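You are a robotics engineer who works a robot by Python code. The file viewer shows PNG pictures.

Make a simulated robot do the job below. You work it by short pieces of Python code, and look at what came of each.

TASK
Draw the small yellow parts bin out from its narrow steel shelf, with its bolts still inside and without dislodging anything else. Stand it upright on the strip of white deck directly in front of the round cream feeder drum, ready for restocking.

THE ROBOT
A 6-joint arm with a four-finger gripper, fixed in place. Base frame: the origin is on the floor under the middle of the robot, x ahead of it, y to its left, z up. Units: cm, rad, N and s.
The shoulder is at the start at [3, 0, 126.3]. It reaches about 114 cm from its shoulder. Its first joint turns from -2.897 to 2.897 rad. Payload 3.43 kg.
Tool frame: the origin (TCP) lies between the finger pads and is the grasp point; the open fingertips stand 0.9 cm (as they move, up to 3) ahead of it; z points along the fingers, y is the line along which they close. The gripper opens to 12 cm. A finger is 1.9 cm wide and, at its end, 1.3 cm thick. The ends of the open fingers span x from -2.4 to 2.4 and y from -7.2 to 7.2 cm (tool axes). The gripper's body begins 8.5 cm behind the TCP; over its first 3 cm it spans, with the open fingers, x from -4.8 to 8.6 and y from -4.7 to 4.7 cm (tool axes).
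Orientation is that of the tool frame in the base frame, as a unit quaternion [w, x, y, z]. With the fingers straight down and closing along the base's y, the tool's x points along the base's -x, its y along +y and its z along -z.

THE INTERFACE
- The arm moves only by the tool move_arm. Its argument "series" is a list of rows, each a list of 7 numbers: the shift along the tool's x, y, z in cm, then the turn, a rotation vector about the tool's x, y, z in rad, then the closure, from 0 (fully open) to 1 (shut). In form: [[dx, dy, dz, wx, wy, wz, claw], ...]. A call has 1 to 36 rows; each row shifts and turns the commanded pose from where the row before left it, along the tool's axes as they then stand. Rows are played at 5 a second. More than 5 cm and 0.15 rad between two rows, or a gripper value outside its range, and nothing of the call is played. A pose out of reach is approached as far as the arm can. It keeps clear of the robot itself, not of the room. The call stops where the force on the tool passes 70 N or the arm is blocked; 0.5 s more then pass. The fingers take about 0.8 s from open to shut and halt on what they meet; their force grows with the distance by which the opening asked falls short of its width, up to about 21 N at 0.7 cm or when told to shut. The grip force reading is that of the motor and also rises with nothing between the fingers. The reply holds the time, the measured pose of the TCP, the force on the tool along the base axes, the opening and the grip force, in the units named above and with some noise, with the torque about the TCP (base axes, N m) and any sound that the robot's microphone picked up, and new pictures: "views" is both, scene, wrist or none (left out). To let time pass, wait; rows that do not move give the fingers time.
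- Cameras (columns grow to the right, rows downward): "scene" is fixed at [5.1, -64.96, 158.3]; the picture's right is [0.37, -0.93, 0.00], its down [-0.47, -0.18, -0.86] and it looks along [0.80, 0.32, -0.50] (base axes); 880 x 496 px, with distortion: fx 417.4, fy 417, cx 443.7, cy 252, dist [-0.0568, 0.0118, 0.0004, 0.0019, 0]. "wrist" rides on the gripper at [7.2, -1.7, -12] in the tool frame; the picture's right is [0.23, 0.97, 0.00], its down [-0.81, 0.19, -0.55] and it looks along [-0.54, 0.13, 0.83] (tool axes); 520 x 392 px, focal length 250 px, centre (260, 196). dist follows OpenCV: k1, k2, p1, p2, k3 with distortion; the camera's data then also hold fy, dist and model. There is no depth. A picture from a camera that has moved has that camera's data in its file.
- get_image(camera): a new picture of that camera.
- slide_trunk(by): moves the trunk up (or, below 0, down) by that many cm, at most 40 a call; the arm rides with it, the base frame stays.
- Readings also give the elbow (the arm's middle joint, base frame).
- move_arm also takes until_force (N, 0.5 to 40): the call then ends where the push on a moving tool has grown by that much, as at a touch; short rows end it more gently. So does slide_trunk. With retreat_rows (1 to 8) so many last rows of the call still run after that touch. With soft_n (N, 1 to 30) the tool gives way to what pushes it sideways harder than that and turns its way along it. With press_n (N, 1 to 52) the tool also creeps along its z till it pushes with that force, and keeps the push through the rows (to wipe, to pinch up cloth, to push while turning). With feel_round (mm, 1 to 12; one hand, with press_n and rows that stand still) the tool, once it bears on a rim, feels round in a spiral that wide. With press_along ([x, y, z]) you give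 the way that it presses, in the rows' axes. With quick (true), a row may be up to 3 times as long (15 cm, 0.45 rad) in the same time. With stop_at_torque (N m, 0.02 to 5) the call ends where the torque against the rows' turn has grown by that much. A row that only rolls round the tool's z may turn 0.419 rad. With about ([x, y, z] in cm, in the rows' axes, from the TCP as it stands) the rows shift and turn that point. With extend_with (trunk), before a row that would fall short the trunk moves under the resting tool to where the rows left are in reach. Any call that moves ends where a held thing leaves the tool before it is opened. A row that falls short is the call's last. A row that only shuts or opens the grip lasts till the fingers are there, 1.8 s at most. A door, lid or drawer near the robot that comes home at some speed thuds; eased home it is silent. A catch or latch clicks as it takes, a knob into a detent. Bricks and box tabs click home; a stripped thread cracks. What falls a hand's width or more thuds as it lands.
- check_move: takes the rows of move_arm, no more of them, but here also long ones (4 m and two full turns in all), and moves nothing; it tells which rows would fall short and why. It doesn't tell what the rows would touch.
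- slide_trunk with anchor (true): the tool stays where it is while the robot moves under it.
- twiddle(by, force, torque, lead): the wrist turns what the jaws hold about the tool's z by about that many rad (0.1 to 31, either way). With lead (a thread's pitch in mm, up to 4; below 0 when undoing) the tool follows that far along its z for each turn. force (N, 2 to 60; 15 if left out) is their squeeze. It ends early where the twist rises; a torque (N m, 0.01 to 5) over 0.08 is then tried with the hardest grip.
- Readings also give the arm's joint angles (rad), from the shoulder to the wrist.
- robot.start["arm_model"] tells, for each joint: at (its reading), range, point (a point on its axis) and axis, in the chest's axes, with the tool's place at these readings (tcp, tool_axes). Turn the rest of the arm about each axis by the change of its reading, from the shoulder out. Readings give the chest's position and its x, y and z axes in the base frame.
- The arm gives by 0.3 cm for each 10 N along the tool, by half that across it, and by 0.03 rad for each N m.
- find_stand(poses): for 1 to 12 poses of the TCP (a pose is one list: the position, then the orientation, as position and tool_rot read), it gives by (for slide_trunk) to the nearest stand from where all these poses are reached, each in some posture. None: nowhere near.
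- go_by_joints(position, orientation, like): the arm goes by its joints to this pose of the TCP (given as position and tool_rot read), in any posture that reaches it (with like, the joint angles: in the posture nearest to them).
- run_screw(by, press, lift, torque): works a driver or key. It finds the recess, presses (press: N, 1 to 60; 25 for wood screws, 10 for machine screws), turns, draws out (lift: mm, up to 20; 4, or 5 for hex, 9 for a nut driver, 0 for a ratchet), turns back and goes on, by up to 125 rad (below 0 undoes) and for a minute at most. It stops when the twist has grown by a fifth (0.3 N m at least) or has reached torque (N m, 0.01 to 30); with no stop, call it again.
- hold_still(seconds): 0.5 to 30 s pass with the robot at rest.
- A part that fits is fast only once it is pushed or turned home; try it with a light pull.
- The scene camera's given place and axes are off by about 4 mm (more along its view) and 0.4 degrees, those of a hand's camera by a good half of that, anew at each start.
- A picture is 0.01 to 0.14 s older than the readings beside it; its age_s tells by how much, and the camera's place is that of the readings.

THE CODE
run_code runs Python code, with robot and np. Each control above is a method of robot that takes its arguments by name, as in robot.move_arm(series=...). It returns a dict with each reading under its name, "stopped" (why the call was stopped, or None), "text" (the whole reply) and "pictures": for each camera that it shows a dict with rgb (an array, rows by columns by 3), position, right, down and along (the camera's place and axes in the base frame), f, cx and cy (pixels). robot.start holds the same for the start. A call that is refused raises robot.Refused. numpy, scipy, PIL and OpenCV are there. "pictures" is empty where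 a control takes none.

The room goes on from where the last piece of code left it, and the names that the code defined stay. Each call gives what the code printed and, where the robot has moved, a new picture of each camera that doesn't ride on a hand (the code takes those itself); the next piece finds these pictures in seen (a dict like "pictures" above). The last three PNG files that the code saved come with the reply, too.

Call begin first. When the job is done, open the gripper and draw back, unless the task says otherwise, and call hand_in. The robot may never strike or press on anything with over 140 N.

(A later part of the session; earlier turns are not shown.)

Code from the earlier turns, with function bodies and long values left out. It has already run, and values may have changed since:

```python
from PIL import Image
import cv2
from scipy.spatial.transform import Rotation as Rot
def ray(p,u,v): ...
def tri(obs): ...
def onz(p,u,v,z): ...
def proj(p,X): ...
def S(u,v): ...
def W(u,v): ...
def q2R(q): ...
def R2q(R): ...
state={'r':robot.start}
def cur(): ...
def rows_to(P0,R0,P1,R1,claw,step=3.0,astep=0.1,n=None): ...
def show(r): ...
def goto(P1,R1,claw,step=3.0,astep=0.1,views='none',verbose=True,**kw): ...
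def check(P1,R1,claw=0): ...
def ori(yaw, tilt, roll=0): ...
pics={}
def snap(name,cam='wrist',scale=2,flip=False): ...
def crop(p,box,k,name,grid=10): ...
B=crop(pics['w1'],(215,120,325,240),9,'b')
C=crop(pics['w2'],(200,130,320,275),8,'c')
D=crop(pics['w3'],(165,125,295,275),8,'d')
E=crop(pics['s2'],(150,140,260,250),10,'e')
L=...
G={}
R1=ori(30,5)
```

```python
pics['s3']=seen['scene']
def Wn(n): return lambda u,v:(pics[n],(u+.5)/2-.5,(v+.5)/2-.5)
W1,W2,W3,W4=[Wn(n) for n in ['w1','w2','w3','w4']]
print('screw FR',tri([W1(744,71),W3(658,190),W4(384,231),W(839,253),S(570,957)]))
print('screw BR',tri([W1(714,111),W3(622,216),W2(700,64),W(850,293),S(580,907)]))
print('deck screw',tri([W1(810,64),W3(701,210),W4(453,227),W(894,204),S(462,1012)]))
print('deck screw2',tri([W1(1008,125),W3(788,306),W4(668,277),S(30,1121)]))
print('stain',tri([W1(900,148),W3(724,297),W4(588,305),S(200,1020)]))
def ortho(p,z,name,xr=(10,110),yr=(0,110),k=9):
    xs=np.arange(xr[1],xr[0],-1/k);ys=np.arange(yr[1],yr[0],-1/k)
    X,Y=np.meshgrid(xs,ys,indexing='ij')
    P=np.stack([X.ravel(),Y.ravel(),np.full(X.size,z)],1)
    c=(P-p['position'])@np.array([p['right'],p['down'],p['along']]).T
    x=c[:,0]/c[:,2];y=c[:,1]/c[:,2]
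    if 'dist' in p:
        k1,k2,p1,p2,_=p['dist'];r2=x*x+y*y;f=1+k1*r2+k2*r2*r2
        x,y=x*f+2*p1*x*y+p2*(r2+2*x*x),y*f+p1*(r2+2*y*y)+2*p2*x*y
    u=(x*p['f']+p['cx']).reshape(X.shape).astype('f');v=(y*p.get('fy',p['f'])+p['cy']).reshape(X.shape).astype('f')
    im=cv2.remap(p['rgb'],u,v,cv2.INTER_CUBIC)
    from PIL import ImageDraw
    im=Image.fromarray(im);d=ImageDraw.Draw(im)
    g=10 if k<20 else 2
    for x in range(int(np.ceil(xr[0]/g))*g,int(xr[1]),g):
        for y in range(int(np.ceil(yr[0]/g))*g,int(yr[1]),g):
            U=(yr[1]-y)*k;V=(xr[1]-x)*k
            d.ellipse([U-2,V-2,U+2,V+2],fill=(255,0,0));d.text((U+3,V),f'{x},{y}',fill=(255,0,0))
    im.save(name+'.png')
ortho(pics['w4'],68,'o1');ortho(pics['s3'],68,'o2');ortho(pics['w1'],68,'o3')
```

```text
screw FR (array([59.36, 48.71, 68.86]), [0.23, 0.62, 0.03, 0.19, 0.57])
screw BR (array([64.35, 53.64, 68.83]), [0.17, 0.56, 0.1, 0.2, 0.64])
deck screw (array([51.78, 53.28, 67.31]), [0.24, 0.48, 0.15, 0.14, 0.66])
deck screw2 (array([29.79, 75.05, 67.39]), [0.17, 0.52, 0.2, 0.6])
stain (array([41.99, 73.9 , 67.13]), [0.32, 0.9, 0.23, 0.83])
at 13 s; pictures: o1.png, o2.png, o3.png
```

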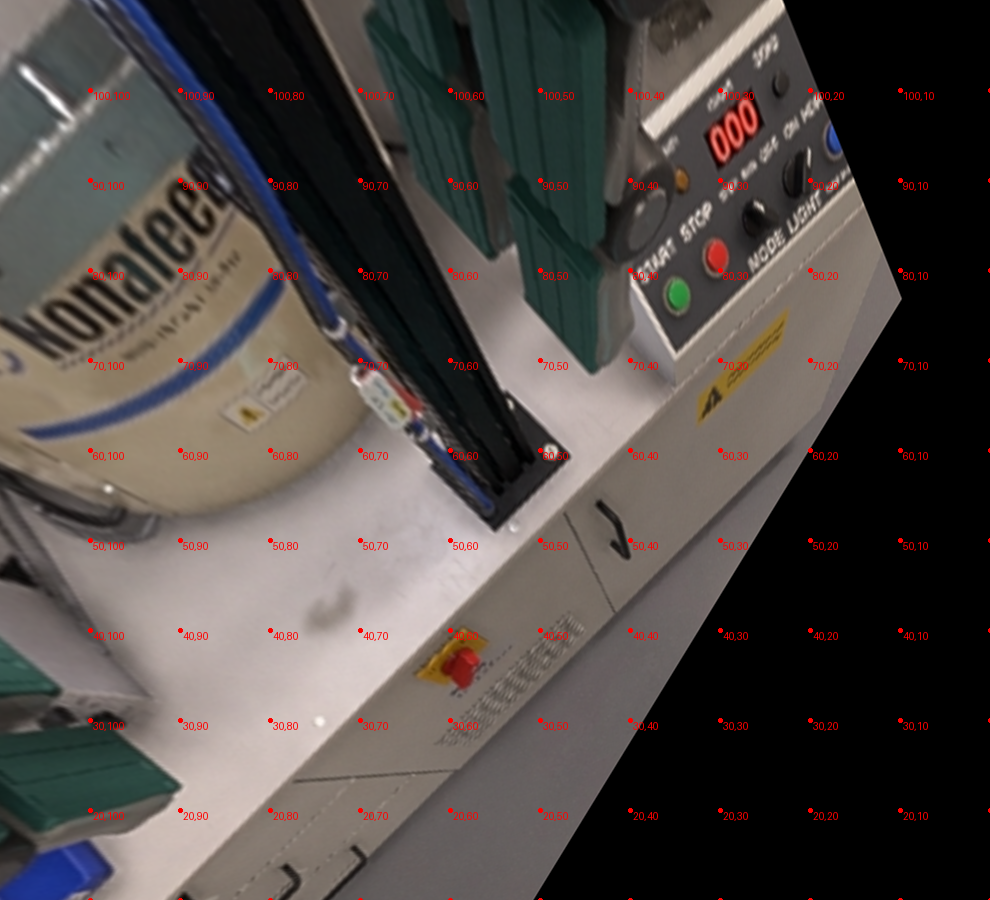

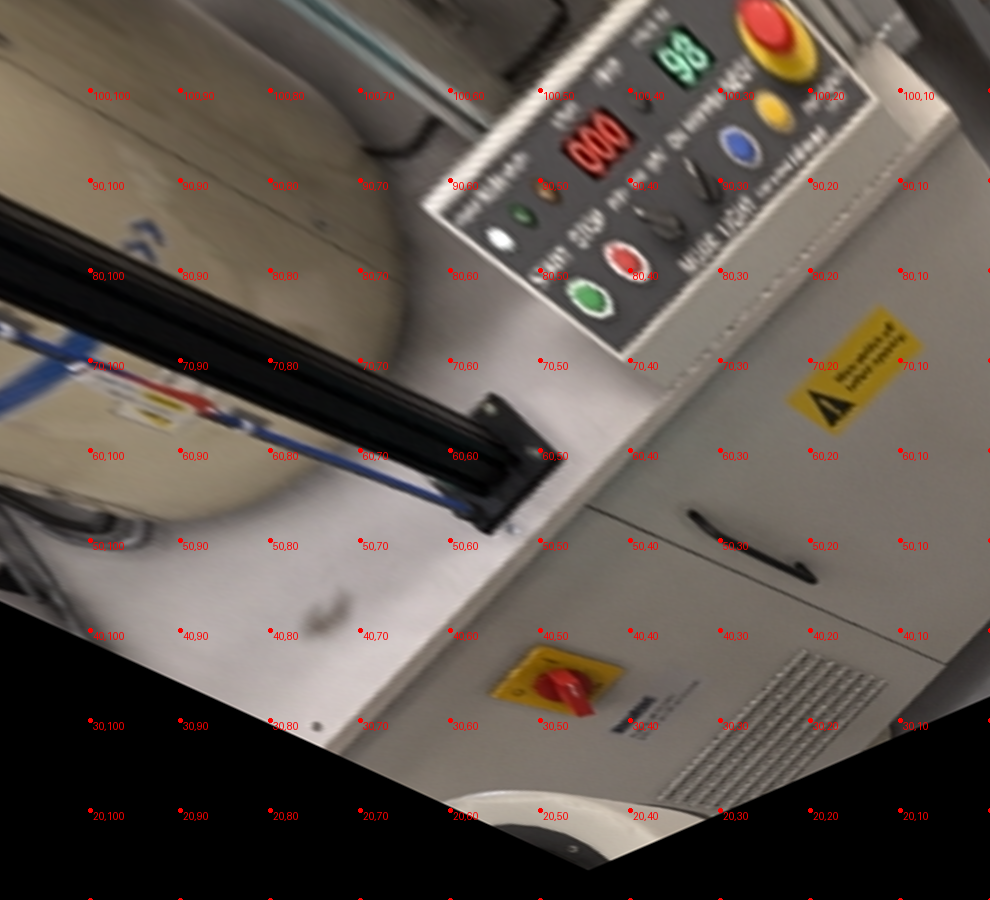

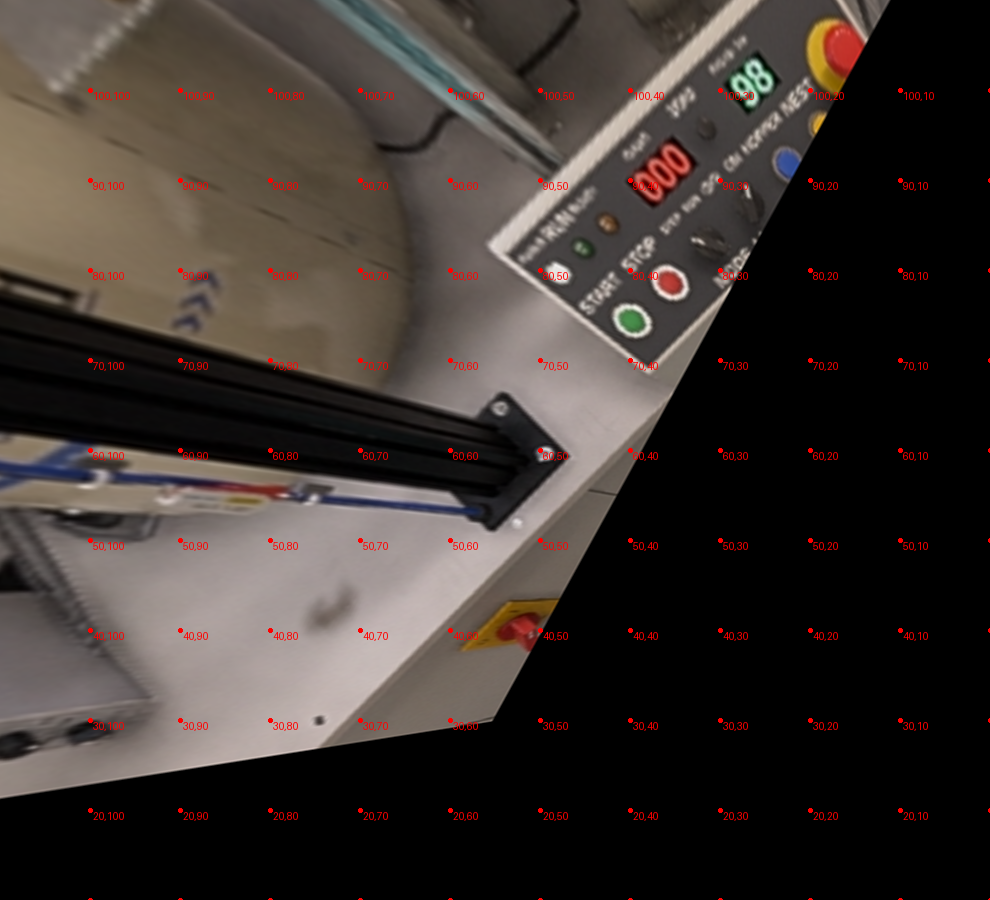

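```python
r=goto([48,28,130],ori(35,30),0,verbose=False)
R1=ori(35,75)
check([55,25,140],R1)
r=goto([55,25,140],R1,0)
snap('w5',flip=True)
```

```text
every row is in reach
{'stopped': None, 'clock': 17.4, 'position': [54.82, 25.07, 140.04], 'tool_rot': [0.582, -0.235, 0.757, 0.182], 'contact_force': [0.3, -1.0, 0.0], 'ft_torque': [0.01, 0.01, -0.02], 'finger_gap': 11.96, 'gripper_force': 0.1, 'joint angles': [-0.344, -0.195, 0.0, 2.14, 0.771, 0.365, -0.805], 'elbow': [-4.54, -2.39, 167.03]}
at 17 s; pictures: scene, w5.png
```

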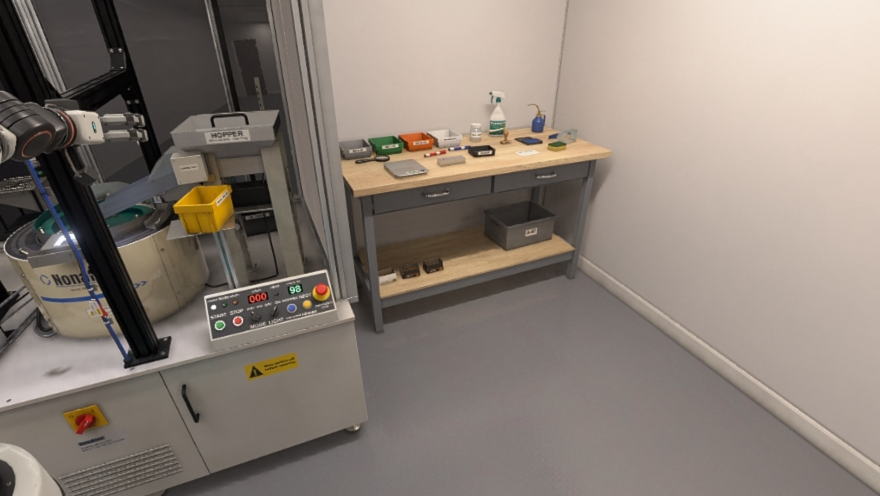

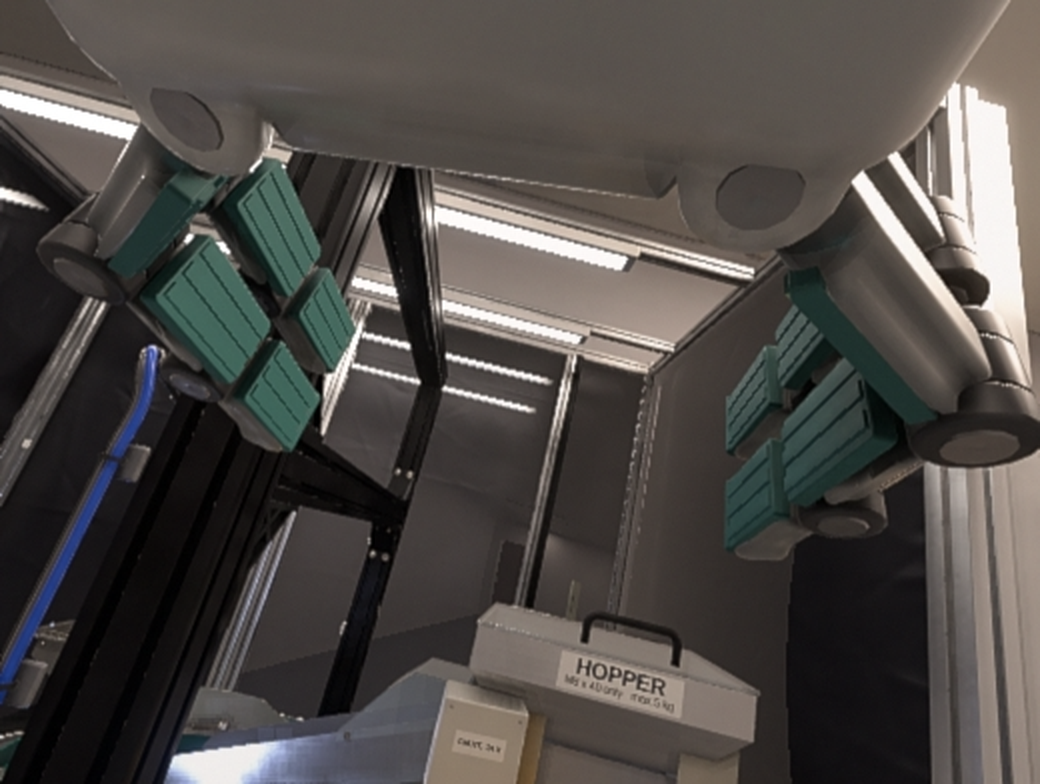

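```python
W5=lambda u,v:Wn('w5')(1039-u,783-v)
print('hopper TL',tri([W5(478,620),W1(522,503),(pics['s3'],171,133)]))
print('hopper TR',tri([W5(760,692),W1(309,468),W2(307,523),(pics['s3'],274,125)]))
print('hopper BR',tri([W5(754,740),W1(320,432),(pics['s3'],276,139)]))
r=goto([60,27,130],ori(25.6,30),0,verbose=False)
R1=ori(25.6,12)
check([76,38,124],R1)
r=goto([76,38,124],R1,0,until_force=8)
snap('w6')
```

```text
hopper TL (array([ 88.41,  53.93, 128.75]), [0.11, 0.38, 0.38])
hopper TR (array([105.31,  30.39, 127.93]), [0.95, 1.25, 3.13, 0.94])
hopper BR (array([105.36,  30.48, 124.53]), [0.06, 0.09, 0.04])
every row is in reach
{'stopped': None, 'clock': 29.0, 'position': [75.99, 37.77, 123.97], 'tool_rot': [0.102, -0.219, 0.97, 0.022], 'contact_force': [-0.6, 0.6, 0.2], 'ft_torque': [0.0, 0.02, -0.01], 'finger_gap': 11.96, 'gripper_force': 0.1, 'joint angles': [-0.48, 0.77, 0.0, 1.782, -0.009, 1.36, 0.037], 'elbow': [28.73, 13.36, 156.09]}
at 29 s; pictures: scene, w6.png
```

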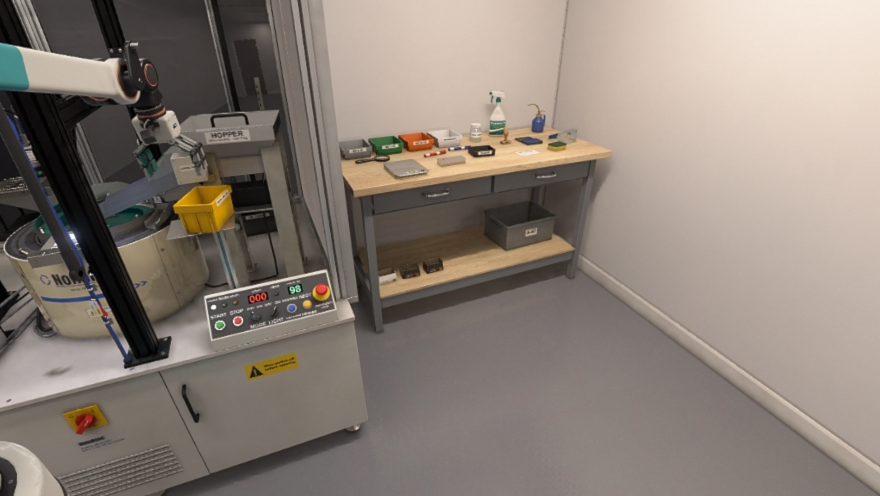

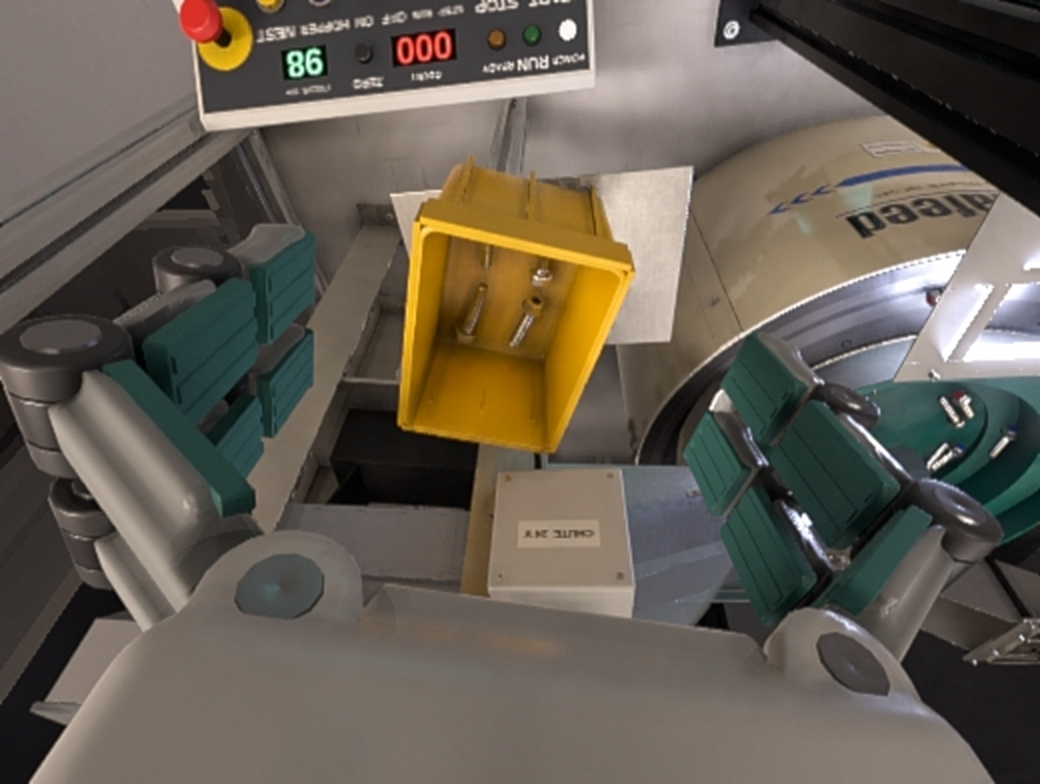

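```python
F=crop(pics['w6'],(185,70,330,240),7,'f')
# finger pad geometry (tool frame), from w6
P,R=cur();p=pics['w6'];W6=Wn('w6')
def ontooly(obs,y):
    o,d=ray(*obs);o=R.T@(o-P);d=R.T@d
    return (o+d*(y-o[1])/d[1]).round(2)
for n,uv in [('tip near',(752,334)),('tip near2',(720,388)),('dist base',(808,385)),('dist base2',(765,442)),('mid top',(815,400)),('mid base',(898,488)),('mid base2',(838,550)),('far tip',(710,410)),('far tip2',(683,455)),('far mid base2',(768,625))]:
    print(n,ontooly(W6(*uv),5.98))
for n,uv in [('tip near',(314,232)),('tip near2',(314,298)),('far tip2',(313,388))]:
    print(n,ontooly(W6(*uv),-5.98))
```

```text
tip near [2.72 5.98 0.35]
tip near2 [0.82 5.98 0.47]
dist base [ 2.95  5.98 -2.61]
dist base2 [ 1.13  5.98 -2.45]
mid top [ 2.84  5.98 -3.05]
mid base [ 2.93  5.98 -5.84]
mid base2 [ 1.2   5.98 -5.77]
far tip [0.06 5.98 0.37]
far tip2 [-1.9   5.98  0.5 ]
far mid base2 [-1.45  5.98 -5.71]
tip near [ 2.62 -5.98  0.87]
tip near2 [ 0.76 -5.98  0.91]
far tip2 [-2.26 -5.98  0.88]
at 29 s; pictures: f.png
```

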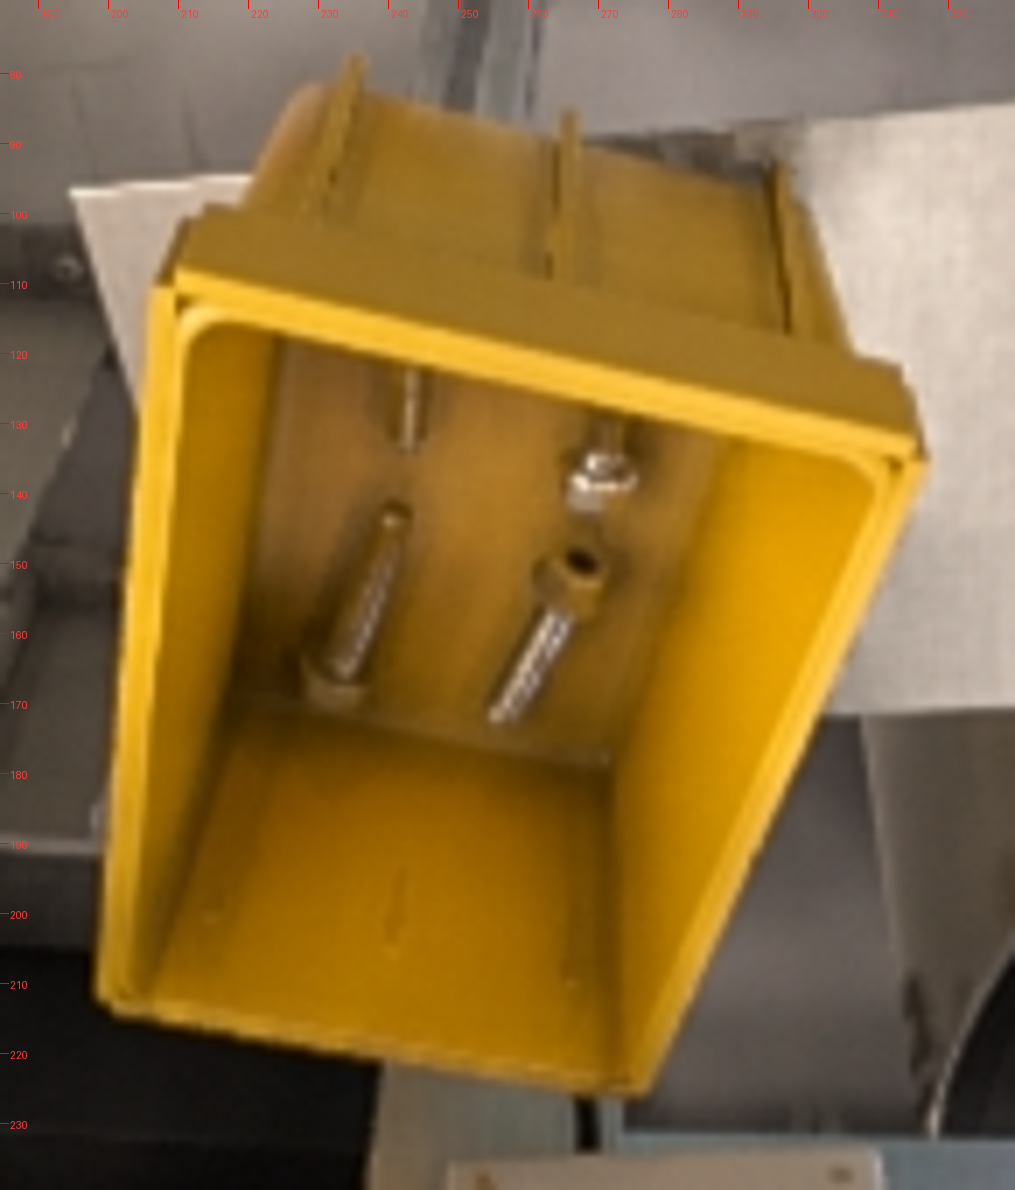

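```python
obsF={'rim near':F(156,262),'rim left':F(938,441),'rim right':F(94,1012),'rim far':F(650,1099)}
from scipy.optimize import least_squares
O={n:[x for x in o if x[0] is not pics['s2']]+[obsF[n]] for n,o in L if n in obsF}
for n in O: print(n,tri(O[n]), onz(*obsF[n],112.3))
def corners(x):
    cx,cy,z,th,l,w=x
    e=np.array([np.cos(th),np.sin(th),0]);f=np.array([-np.sin(th),np.cos(th),0]);c=np.array([cx,cy,z])
    return {'rim near':c-e*l/2-f*w/2,'rim left':c-e*l/2+f*w/2,'rim right':c+e*l/2-f*w/2,'rim far':c+e*l/2+f*w/2}
def res(x):
    c=corners(x);out=[]
    for n in O:
        for p,u,v in O[n]: out+=list(proj(p,c[n])[0]-[u,v])
    return out
sol=least_squares(res,[84.8,42.3,112.3,.45,15,11]);print(sol.x,np.degrees(sol.x[3]),np.round(sol.fun,1))
print('box',tri([W6(497,472),C(408,746),D(218,738)]),tri([W6(620,468),C(680,750),D(455,838)]))
print('shelf',tri([W6(390,194),C(102,155),D(435,80)]),tri([W6(693,166),C(815,112),D(955,428)]),tri([W6(671,341),C(850,402),E(212,812)]))
print('panel top',tri([W6(207,130),W2(297,188),W1(324,80)]),tri([W6(595,85),W2(575,152),W1(610,156),W3(550,213)]))
```

```text
rim near (array([ 80.1 ,  33.98, 112.32]), [0.15, 0.06, 0.13, 0.11]) [ 79.99  33.99 112.3 ]
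rim left (array([ 75.42,  43.9 , 112.18]), [0.18, 0.03, 0.2, 0.15]) [ 75.22  43.83 112.3 ]
rim right (array([ 94.1 ,  40.7 , 112.33]), [0.06, 0.04, 0.09, 0.09]) [ 94.27  40.77 112.3 ]
rim far (array([ 89.52,  50.83, 111.93]), [0.16, 0.05, 0.2, 0.15]) [ 89.09  50.64 112.3 ]
[ 84.73867144  42.33288581 112.1972841    0.45142062  15.59931166
  11.00456652] 25.86449632288368 [-0.2 -1.1  0.3 -0.2  0.7 -0.2 -0.6  0.4  0.2 -0.7  0.3 -0.   1.1  0.7
 -0.5  0.5 -0.1 -0.4  0.5 -0.3 -0.1  0.1  0.7 -0.9  0.3  0.2  0.   0.6
  0.2  1.6 -1.   0.5]
box (array([ 92.19,  47.94, 113.48]), [0.04, 0.05, 0.02]) (array([ 86.44,  54.06, 113.32]), [0.13, 0.09, 0.07])
shelf (array([ 84.97,  32.82, 102.9 ]), [0.08, 0.08, 0.02]) (array([ 71.83,  46.39, 102.64]), [0.18, 0.06, 0.13]) (array([ 80.64,  55.44, 103.41]), [0.34, 0.29, 0.53])
panel top (array([102.52,  15.91,  81.61]), [0.04, 0.07, 0.05]) (array([75.41, 43.58, 80.93]), [0.17, 0.22, 0.26, 0.35])
at 29 s; pictures: none, as the robot has not moved
```

```python
Rg=ori(25.86,27)
Pg=np.array([84.74,42.33,110.6])
print(robot.find_stand(poses=[[*Pg,*R2q(Rg)],[48.4,68.2,75,*R2q(ori(45,27))]])['text'])
check(Pg,Rg)
r=goto(Pg-Rg[:,2]*10,Rg,0,step=2,until_force=6)
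r=goto(Pg-Rg[:,2]*4.5,Rg,0,step=1,until_force=4)
snap('w7')
```

```text
by: -10.0
every row is in reach
{'stopped': None, 'clock': 32.3, 'position': [80.88, 40.52, 119.55], 'tool_rot': [0.224, -0.218, 0.948, 0.055], 'contact_force': [0.6, -0.5, 0.3], 'ft_torque': [0.01, 0.01, 0.0], 'finger_gap': 11.96, 'gripper_force': 0.0, 'joint angles': [-0.482, 0.812, 0.0, 1.923, -0.009, 1.101, 0.031], 'elbow': [29.78, 14.16, 155.25]}
{'stopped': None, 'clock': 34.8, 'position': [82.97, 41.49, 114.55], 'tool_rot': [0.228, -0.219, 0.947, 0.05], 'contact_force': [-0.4, 0.5, 0.2], 'ft_torque': [-0.01, 0.02, 0.0], 'finger_gap': 11.96, 'gripper_force': 0.0, 'joint angles': [-0.482, 0.916, 0.0, 1.974, -0.019, 1.094, 0.033], 'elbow': [32.36, 15.49, 151.79]}
at 35 s; pictures: scene, w7.png
```

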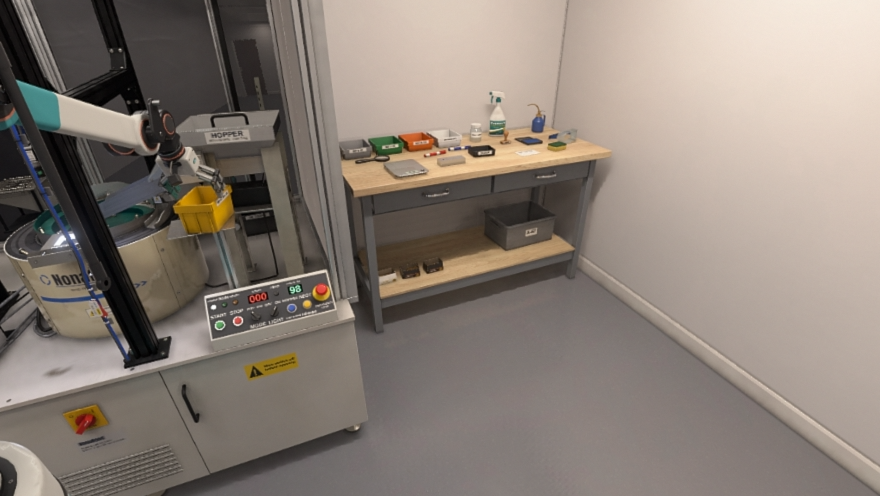

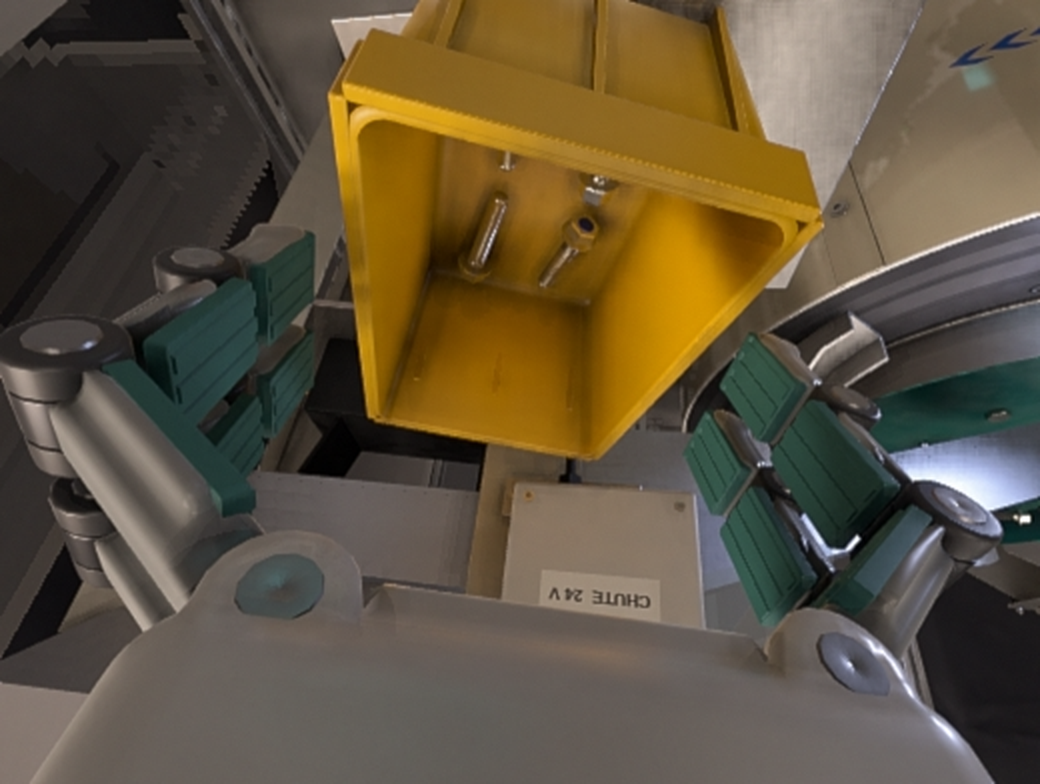

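```python
W7=Wn('w7');P,R=cur()
for n,uv in [('near',(327,86)),('left',(826,219)),('right',(368,422)),('far',(598,461))]:
    X=onz(*W7(*uv),112.2);print(n,X,(R.T@(X-P)).round(2), proj(pics['w7'],corners(sol.x)['rim '+n])*2+.5)
O['rim near'].append(W7(327,86));O['rim left'].append(W7(826,219));O['rim right'].append(W7(368,422));O['rim far'].append(W7(598,461))
sol=least_squares(res,sol.x);print(sol.x,np.degrees(sol.x[3]),np.round(sol.fun,1))
for n,X in corners(sol.x).items(): print(n,(R.T@(X-P)).round(2))
```

```text
near [ 80.2   34.23 112.2 ] [ 6.13 -5.3  -0.46] [[315.73909584  73.7009664 ]]
left [ 75.4   44.11 112.2 ] [ 6.09  5.68 -0.5 ] [[824.90474125 210.99606802]]
right [ 94.46  41.07 112.2 ] [-7.96 -5.4   6.73] [[364.77537827 417.91439476]]
far [ 89.19  50.89 112.2 ] [-7.6   5.74  6.48] [[592.52796838 460.5110217 ]]
[ 84.80702558  42.53320357 112.15965086   0.45213378  15.54059344
  11.02623793] 25.905357291928357 [ 0.  -0.8  1.1  0.2  0.2  0.2  0.8  2.4 -1.2 -1.   0.3 -0.5  1.   0.4
  0.7  1.1  0.2  2.1 -0.4 -0.7  0.3 -0.3  1.1 -0.2 -0.   0.4  1.8 -0.4
  0.2 -1.5  0.6  0.3  0.6  0.7  0.3  1.8 -0.1  0.9 -1.5  0.1]
rim near [ 6.15 -5.36 -0.42]
rim left [ 6.11  5.67 -0.46]
rim right [-7.7  -5.38  6.64]
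rim far [-7.73  5.65  6.59]
at 35 s; pictures: none, as the robot has not moved
```

```python
r=robot.move_arm(series=[[0,0.08,0.5,0,0,0,0]]+[[0,0,0.8,0,0,0,0]]*5,until_force=3,views='none');state['r']=r;show(r)
snap('w8')
```

```text
{'stopped': None, 'clock': 37.0, 'position': [84.77, 42.35, 110.55], 'tool_rot': [0.228, -0.219, 0.947, 0.05], 'contact_force': [-0.2, 0.3, -0.5], 'ft_torque': [0.01, 0.02, 0.01], 'finger_gap': 11.96, 'gripper_force': 0.1, 'joint angles': [-0.482, 1.012, 0.0, 1.99, -0.019, 1.094, 0.033], 'elbow': [34.22, 16.29, 148.43]}
at 37 s; pictures: scene, w8.png
```

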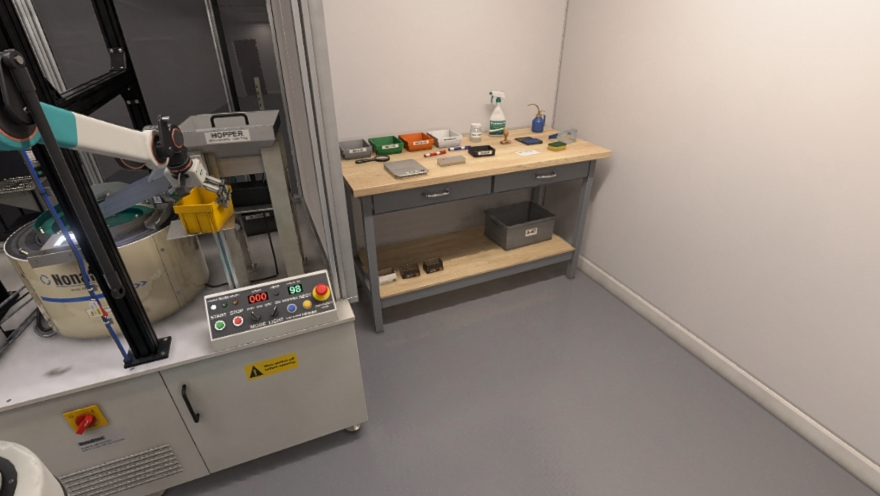

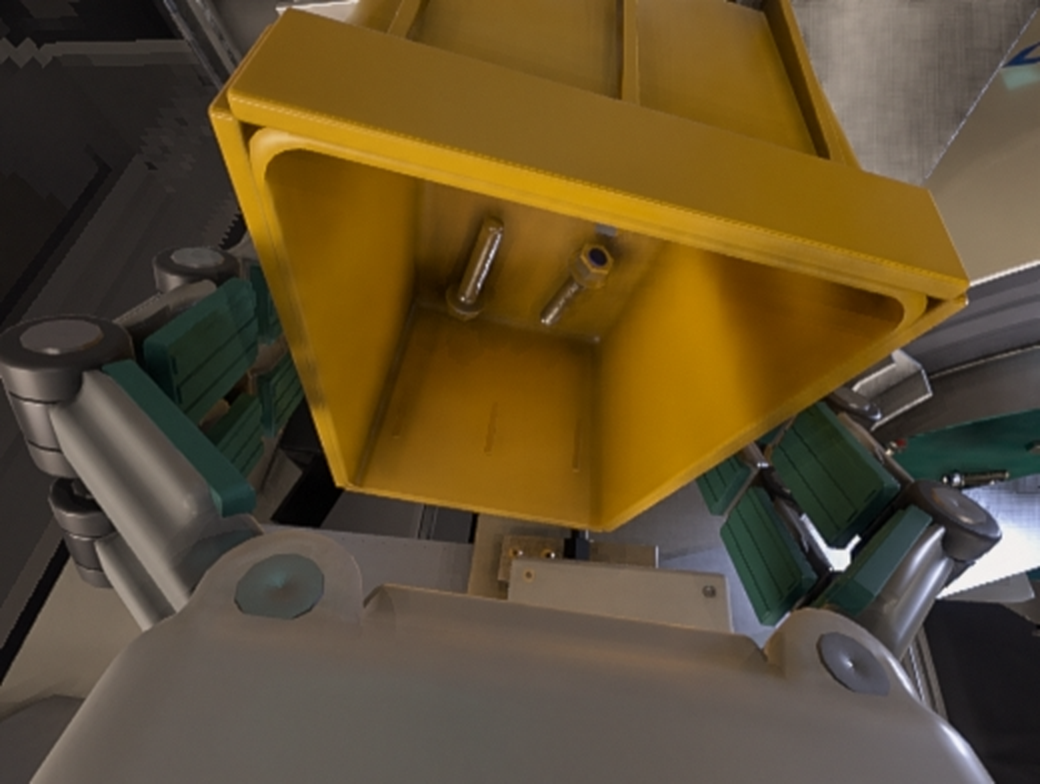

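```python
r=robot.move_arm(series=[[0,0,0,0,0,0,c] for c in (0.06,0.1,0.15,0.2,0.25,0.25)],views='none');state['r']=r;show(r)
snap('w9')
```

```text
{'stopped': None, 'clock': 38.8, 'position': [84.72, 42.33, 110.57], 'tool_rot': [0.232, -0.214, 0.948, 0.049], 'contact_force': [0.4, -0.4, 0.1], 'ft_torque': [0.06, -0.09, 0.02], 'finger_gap': 10.3, 'gripper_force': 20.7, 'joint angles': [-0.483, 1.011, 0.0, 1.993, -0.026, 1.091, 0.045], 'elbow': [34.41, 16.64, 148.5]}
at 39 s; pictures: scene, w9.png
```

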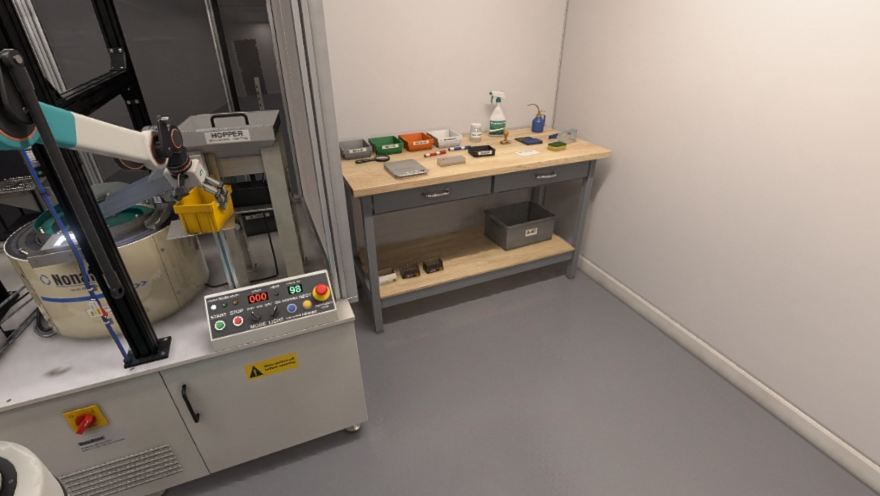

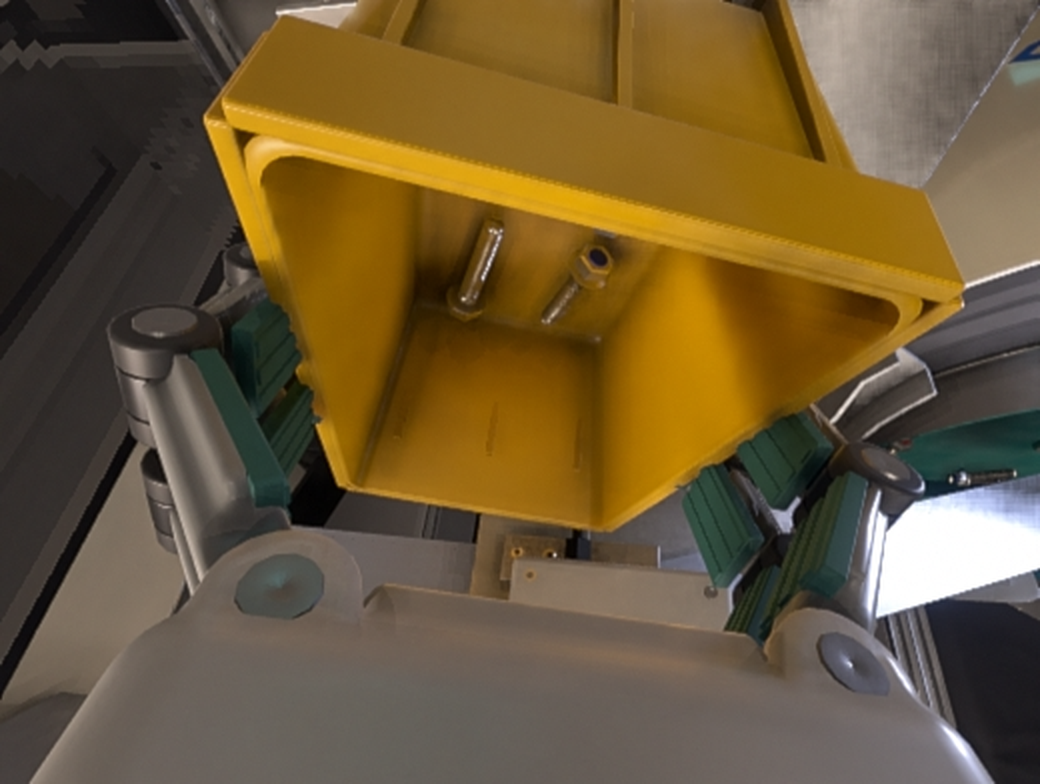

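```python
CL=0.3
e=np.array([np.cos(np.radians(25.86)),np.sin(np.radians(25.86)),0])
P,R=cur();Rh=R.copy()
r=goto(P+[0,0,0.5]-0.3*e,Rh,CL,step=0.25,until_force=10)
r=goto(P+[0,0,0.7]-4*e,Rh,CL,step=0.5,until_force=6)
r=robot.hold_still(seconds=0.6);show(r)
snap('w10')
```

```text
{'stopped': None, 'clock': 39.8, 'position': [84.43, 42.22, 111.03], 'tool_rot': [0.23, -0.216, 0.948, 0.048], 'contact_force': [0.4, 0.0, -1.4], 'ft_torque': [0.02, 0.03, 0.01], 'finger_gap': 10.3, 'gripper_force': 20.7, 'joint angles': [-0.483, 1.0, 0.0, 1.991, -0.028, 1.093, 0.044], 'elbow': [34.08, 16.13, 148.84]}
{'stopped': None, 'clock': 41.8, 'position': [81.16, 40.52, 111.39], 'tool_rot': [0.23, -0.216, 0.948, 0.048], 'contact_force': [0.5, -0.1, -1.3], 'ft_torque': [-0.03, 0.06, 0.01], 'finger_gap': 10.3, 'gripper_force': 20.8, 'joint angles': [-0.485, 0.906, 0.0, 2.077, -0.028, 1.091, 0.045], 'elbow': [32.03, 15.65, 151.69]}
{'stopped': None, 'clock': 42.4, 'position': [81.18, 40.52, 111.38], 'tool_rot': [0.23, -0.216, 0.948, 0.048], 'contact_force': [-0.2, -1.3, -2.3], 'ft_torque': [-0.03, -0.01, 0.02], 'finger_gap': 10.3, 'gripper_force': 20.5, 'joint angles': [-0.485, 0.908, 0.0, 2.077, -0.028, 1.093, 0.045], 'elbow': [32.03, 15.65, 151.69]}
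at 42 s; pictures: scene, w10.png
```

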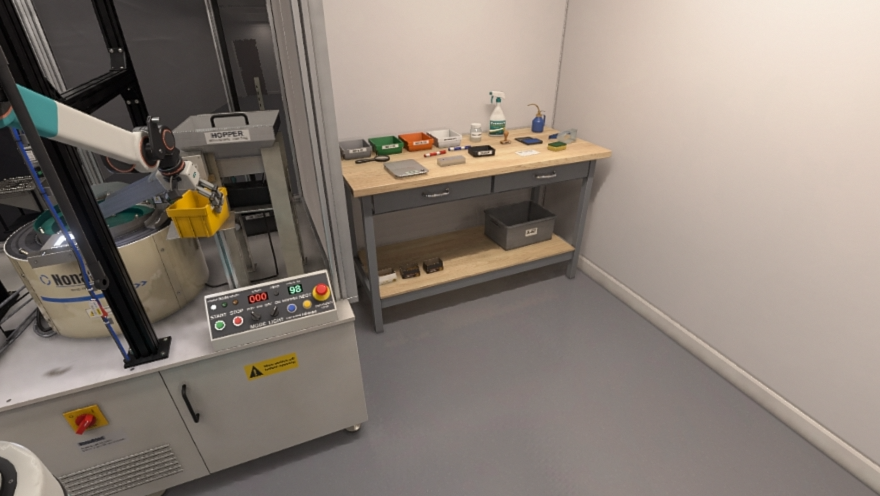

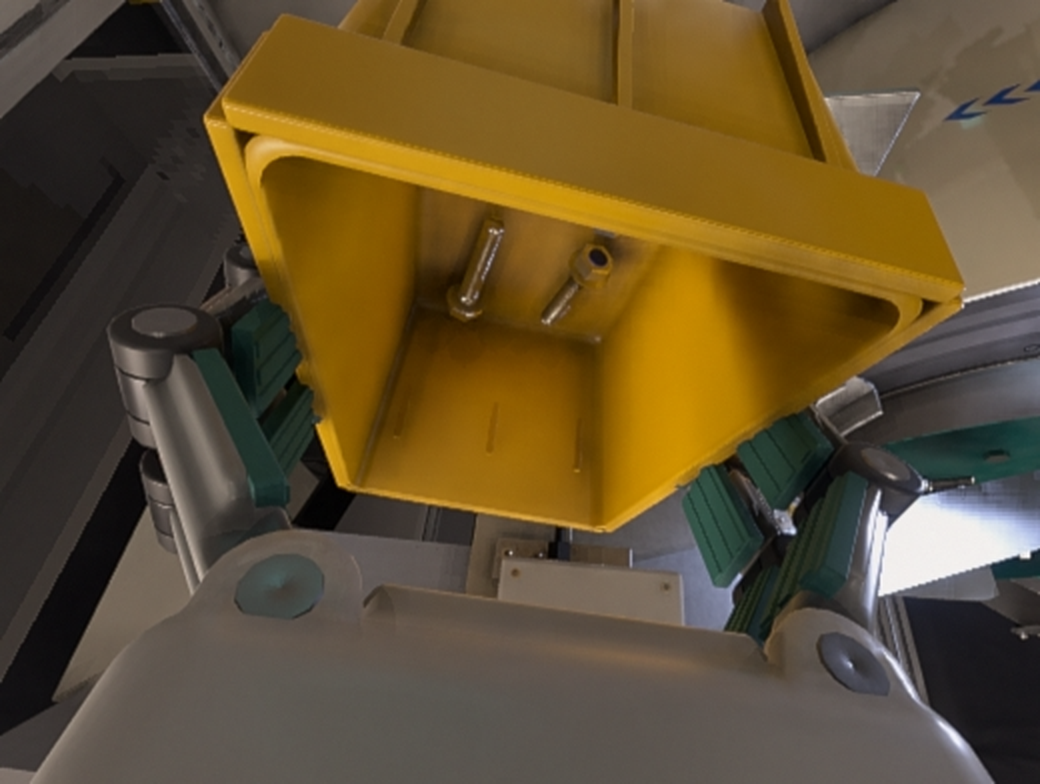

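```python
def ab(a,b,z): return np.array([(a-b)/2**.5,(a+b)/2**.5,z])
def yawed(deg): return Rot.from_euler('z',deg,degrees=True).as_matrix()@Rh
def checkpath(wps,claw=CL):
    P0,R0=cur();rows=[]
    for P1,R1 in wps:
        rows+=rows_to(P0,R0,P1,R1,claw,5,0.15);P0,R0=np.array(P1,float),R1
    print(len(rows),robot.check_move(series=rows)['text'])
P,R=cur()
r=goto(P+[0,0,1.5]-12*e,Rh,CL,step=1,until_force=6)
checkpath([(ab(63,-20,114),yawed(3)),(ab(62,-3,114),yawed(19)),(ab(62,15,114),yawed(19.1))])
snap('w11')
```

```text
{'stopped': None, 'clock': 47.6, 'position': [70.27, 35.2, 112.67], 'tool_rot': [0.233, -0.214, 0.947, 0.052], 'contact_force': [-0.5, 0.7, -1.1], 'ft_torque': [0.01, 0.01, 0.01], 'finger_gap': 10.3, 'gripper_force': 20.1, 'joint angles': [-0.489, 0.648, 0.0, 2.281, -0.023, 1.084, 0.051], 'elbow': [25.43, 11.8, 159.47]}
11 would fall short: row 6, 7, 8, 9, 10, 11 (row 6: the arm would meet the robot's body; short by 3.2 cm and 0.052 rad; the last pose is in reach with the trunk moved by 10.0 cm; with extend_with the robot looks for a place from which the rows are in reach)
at 48 s; pictures: scene, w11.png
```

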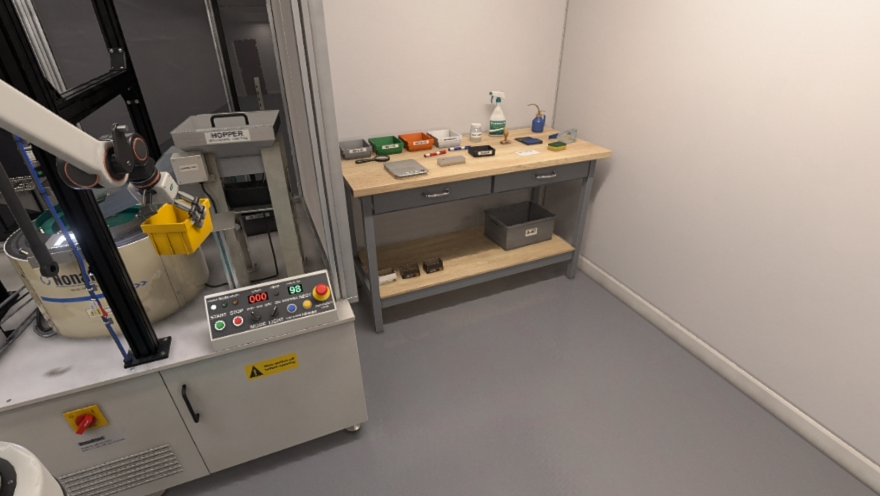

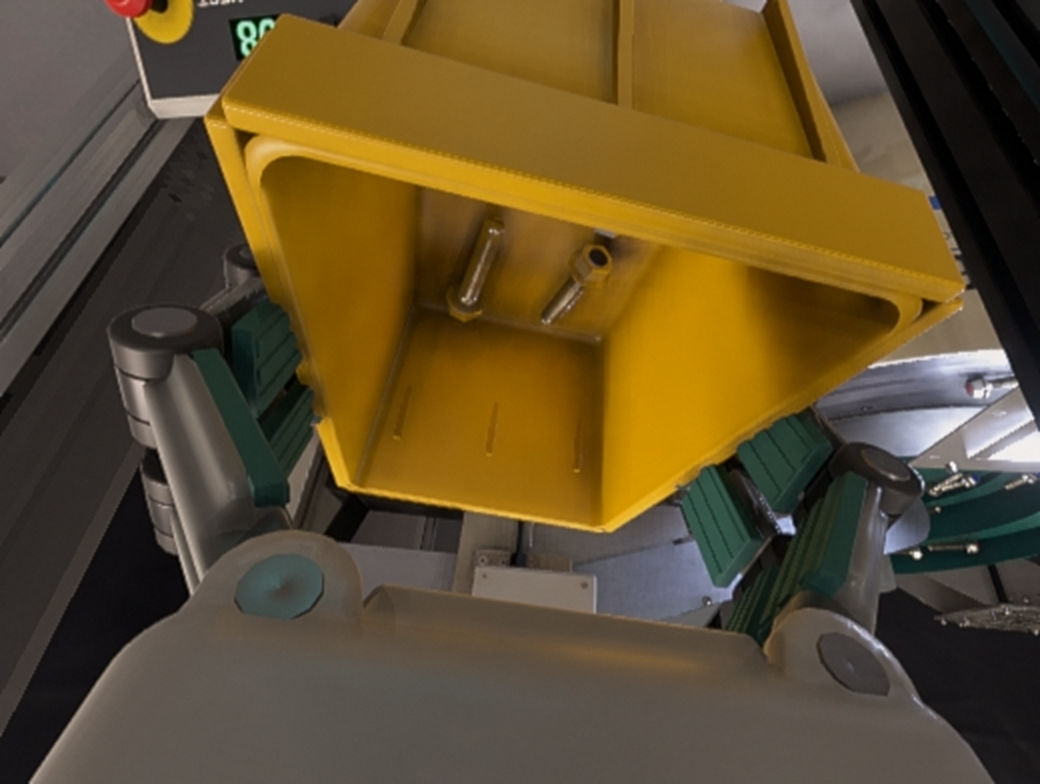

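```python
for z in (114,122,130,100):
  for a in (62,65):
    print(z,a,end=' ');checkpath([(ab(a+1,-20,z),yawed(3)),(ab(a,-3,z),yawed(19)),(ab(a,15,z),yawed(19.1))])
def pose(P,R): return [*map(float,P),*R2q(R)]
for z in (76,85,95,105,114):
  for a in (62,70,82.5):
    print(a,z,robot.find_stand(poses=[pose(ab(a,15,z),yawed(19.1))])['text'])
```

```text
114 62 11 would fall short: row 6, 7, 8, 9, 10, 11 (row 6: the arm would meet the robot's body; short by 3.2 cm and 0.052 rad; the last pose is in reach with the trunk moved by 10.0 cm; with extend_with the robot looks for a place from which the rows are in reach)
114 65 10 would fall short: row 6, 7, 8, 9, 10 (row 6: the arm would meet the robot's body; short by 3.2 cm and 0.052 rad; the last pose is in reach with the trunk moved by 5.0 cm; with extend_with the robot looks for a place from which the rows are in reach)
122 62 12 would fall short: row 11, 12 (row 11: the arm would meet the robot's body; short by 4.6 cm and 0.0 rad; the last pose is in reach with the trunk moved by 15.0 cm; with extend_with the robot looks for a place from which the rows are in reach)
122 65 11 would fall short: row 5, 6, 7, 8, 9, 10, 11 (row 5: the arm would meet the robot's body; short by 0.7 cm and 0.017 rad; the last pose is in reach with the trunk moved by 15.0 cm; with extend_with the robot looks for a place from which the rows are in reach)
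130 62 13 would fall short: row 12, 13 (row 12: the arm would meet the robot's body; short by 3.9 cm and 0.0 rad; the last pose is in reach with the trunk moved by 25.0 cm; with extend_with the robot looks for a place from which the rows are in reach)
130 65 12 would fall short: row 10, 11, 12 (row 10: the arm would meet the robot's body; short by 2.4 cm and 0.0 rad; the last pose is in reach with the trunk moved by 25.0 cm; with extend_with the robot looks for a place from which the rows are in reach)
100 62 12 every row is in reach
100 65 12 every row is in reach
62 76 by: -20.0
70 76 by: -10.0
82.5 76 by: -20.0
62 85 by: -10.0
70 85 by: 0.0
82.5 85 by: -10.0
62 95 by: 0.0
70 95 by: 0.0
82.5 95 by: 0.0
62 105 by: 0.0
70 105 by: 0.0
82.5 105 by: 0.0
62 114 by: 10.0
70 114 by: 0.0
82.5 114 by: 0.0
at 48 s; pictures: scene
```

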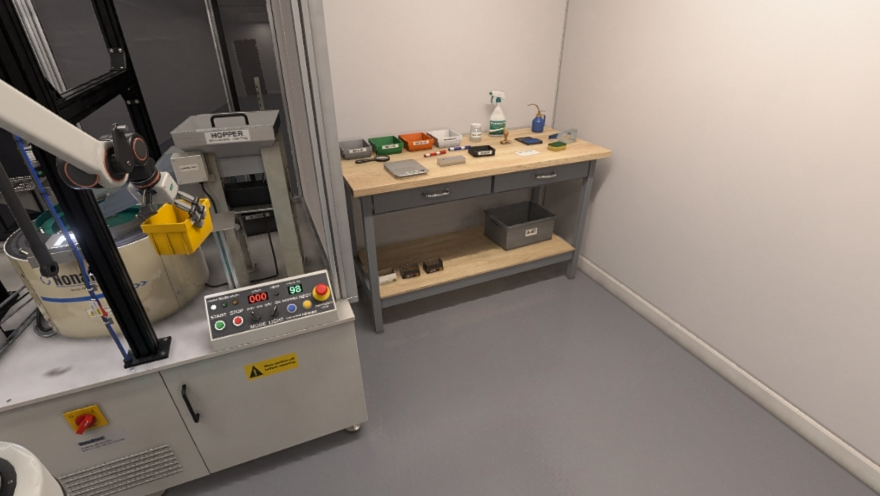

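```python
wps=[(ab(66,-23,110),yawed(0)),(ab(62,-20,100),yawed(3)),(ab(61,-3,99),yawed(19.1)),(ab(62,15,99),yawed(19.1))]
checkpath(wps)
for P1,R1 in wps[:2]:
    r=goto(P1,R1,CL,step=1.5,astep=0.05,until_force=8)
    if r['stopped']: break
checkpath(wps[2:])
snap('w12')
```

```text
13 every row is in reach
{'stopped': None, 'clock': 51.7, 'position': [62.88, 30.41, 110.11], 'tool_rot': [0.235, -0.211, 0.948, 0.047], 'contact_force': [0.7, -0.5, -1.3], 'ft_torque': [0.01, -0.02, -0.04], 'finger_gap': 10.3, 'gripper_force': 21.0, 'joint angles': [-0.48, 0.545, 0.0, 2.47, -0.031, 1.086, 0.051], 'elbow': [22.4, 10.32, 162.16]}
{'stopped': None, 'clock': 56.5, 'position': [58.05, 29.71, 100.03], 'tool_rot': [0.228, -0.238, 0.942, 0.055], 'contact_force': [-0.8, -0.3, -2.5], 'ft_torque': [0.02, 0.01, 0.03], 'finger_gap': 10.3, 'gripper_force': 20.8, 'joint angles': [-0.499, 0.716, 0.0, 2.775, -0.009, 1.093, 0.005], 'elbow': [26.94, 13.07, 157.72]}
8 every row is in reach
at 57 s; pictures: scene, w12.png
```

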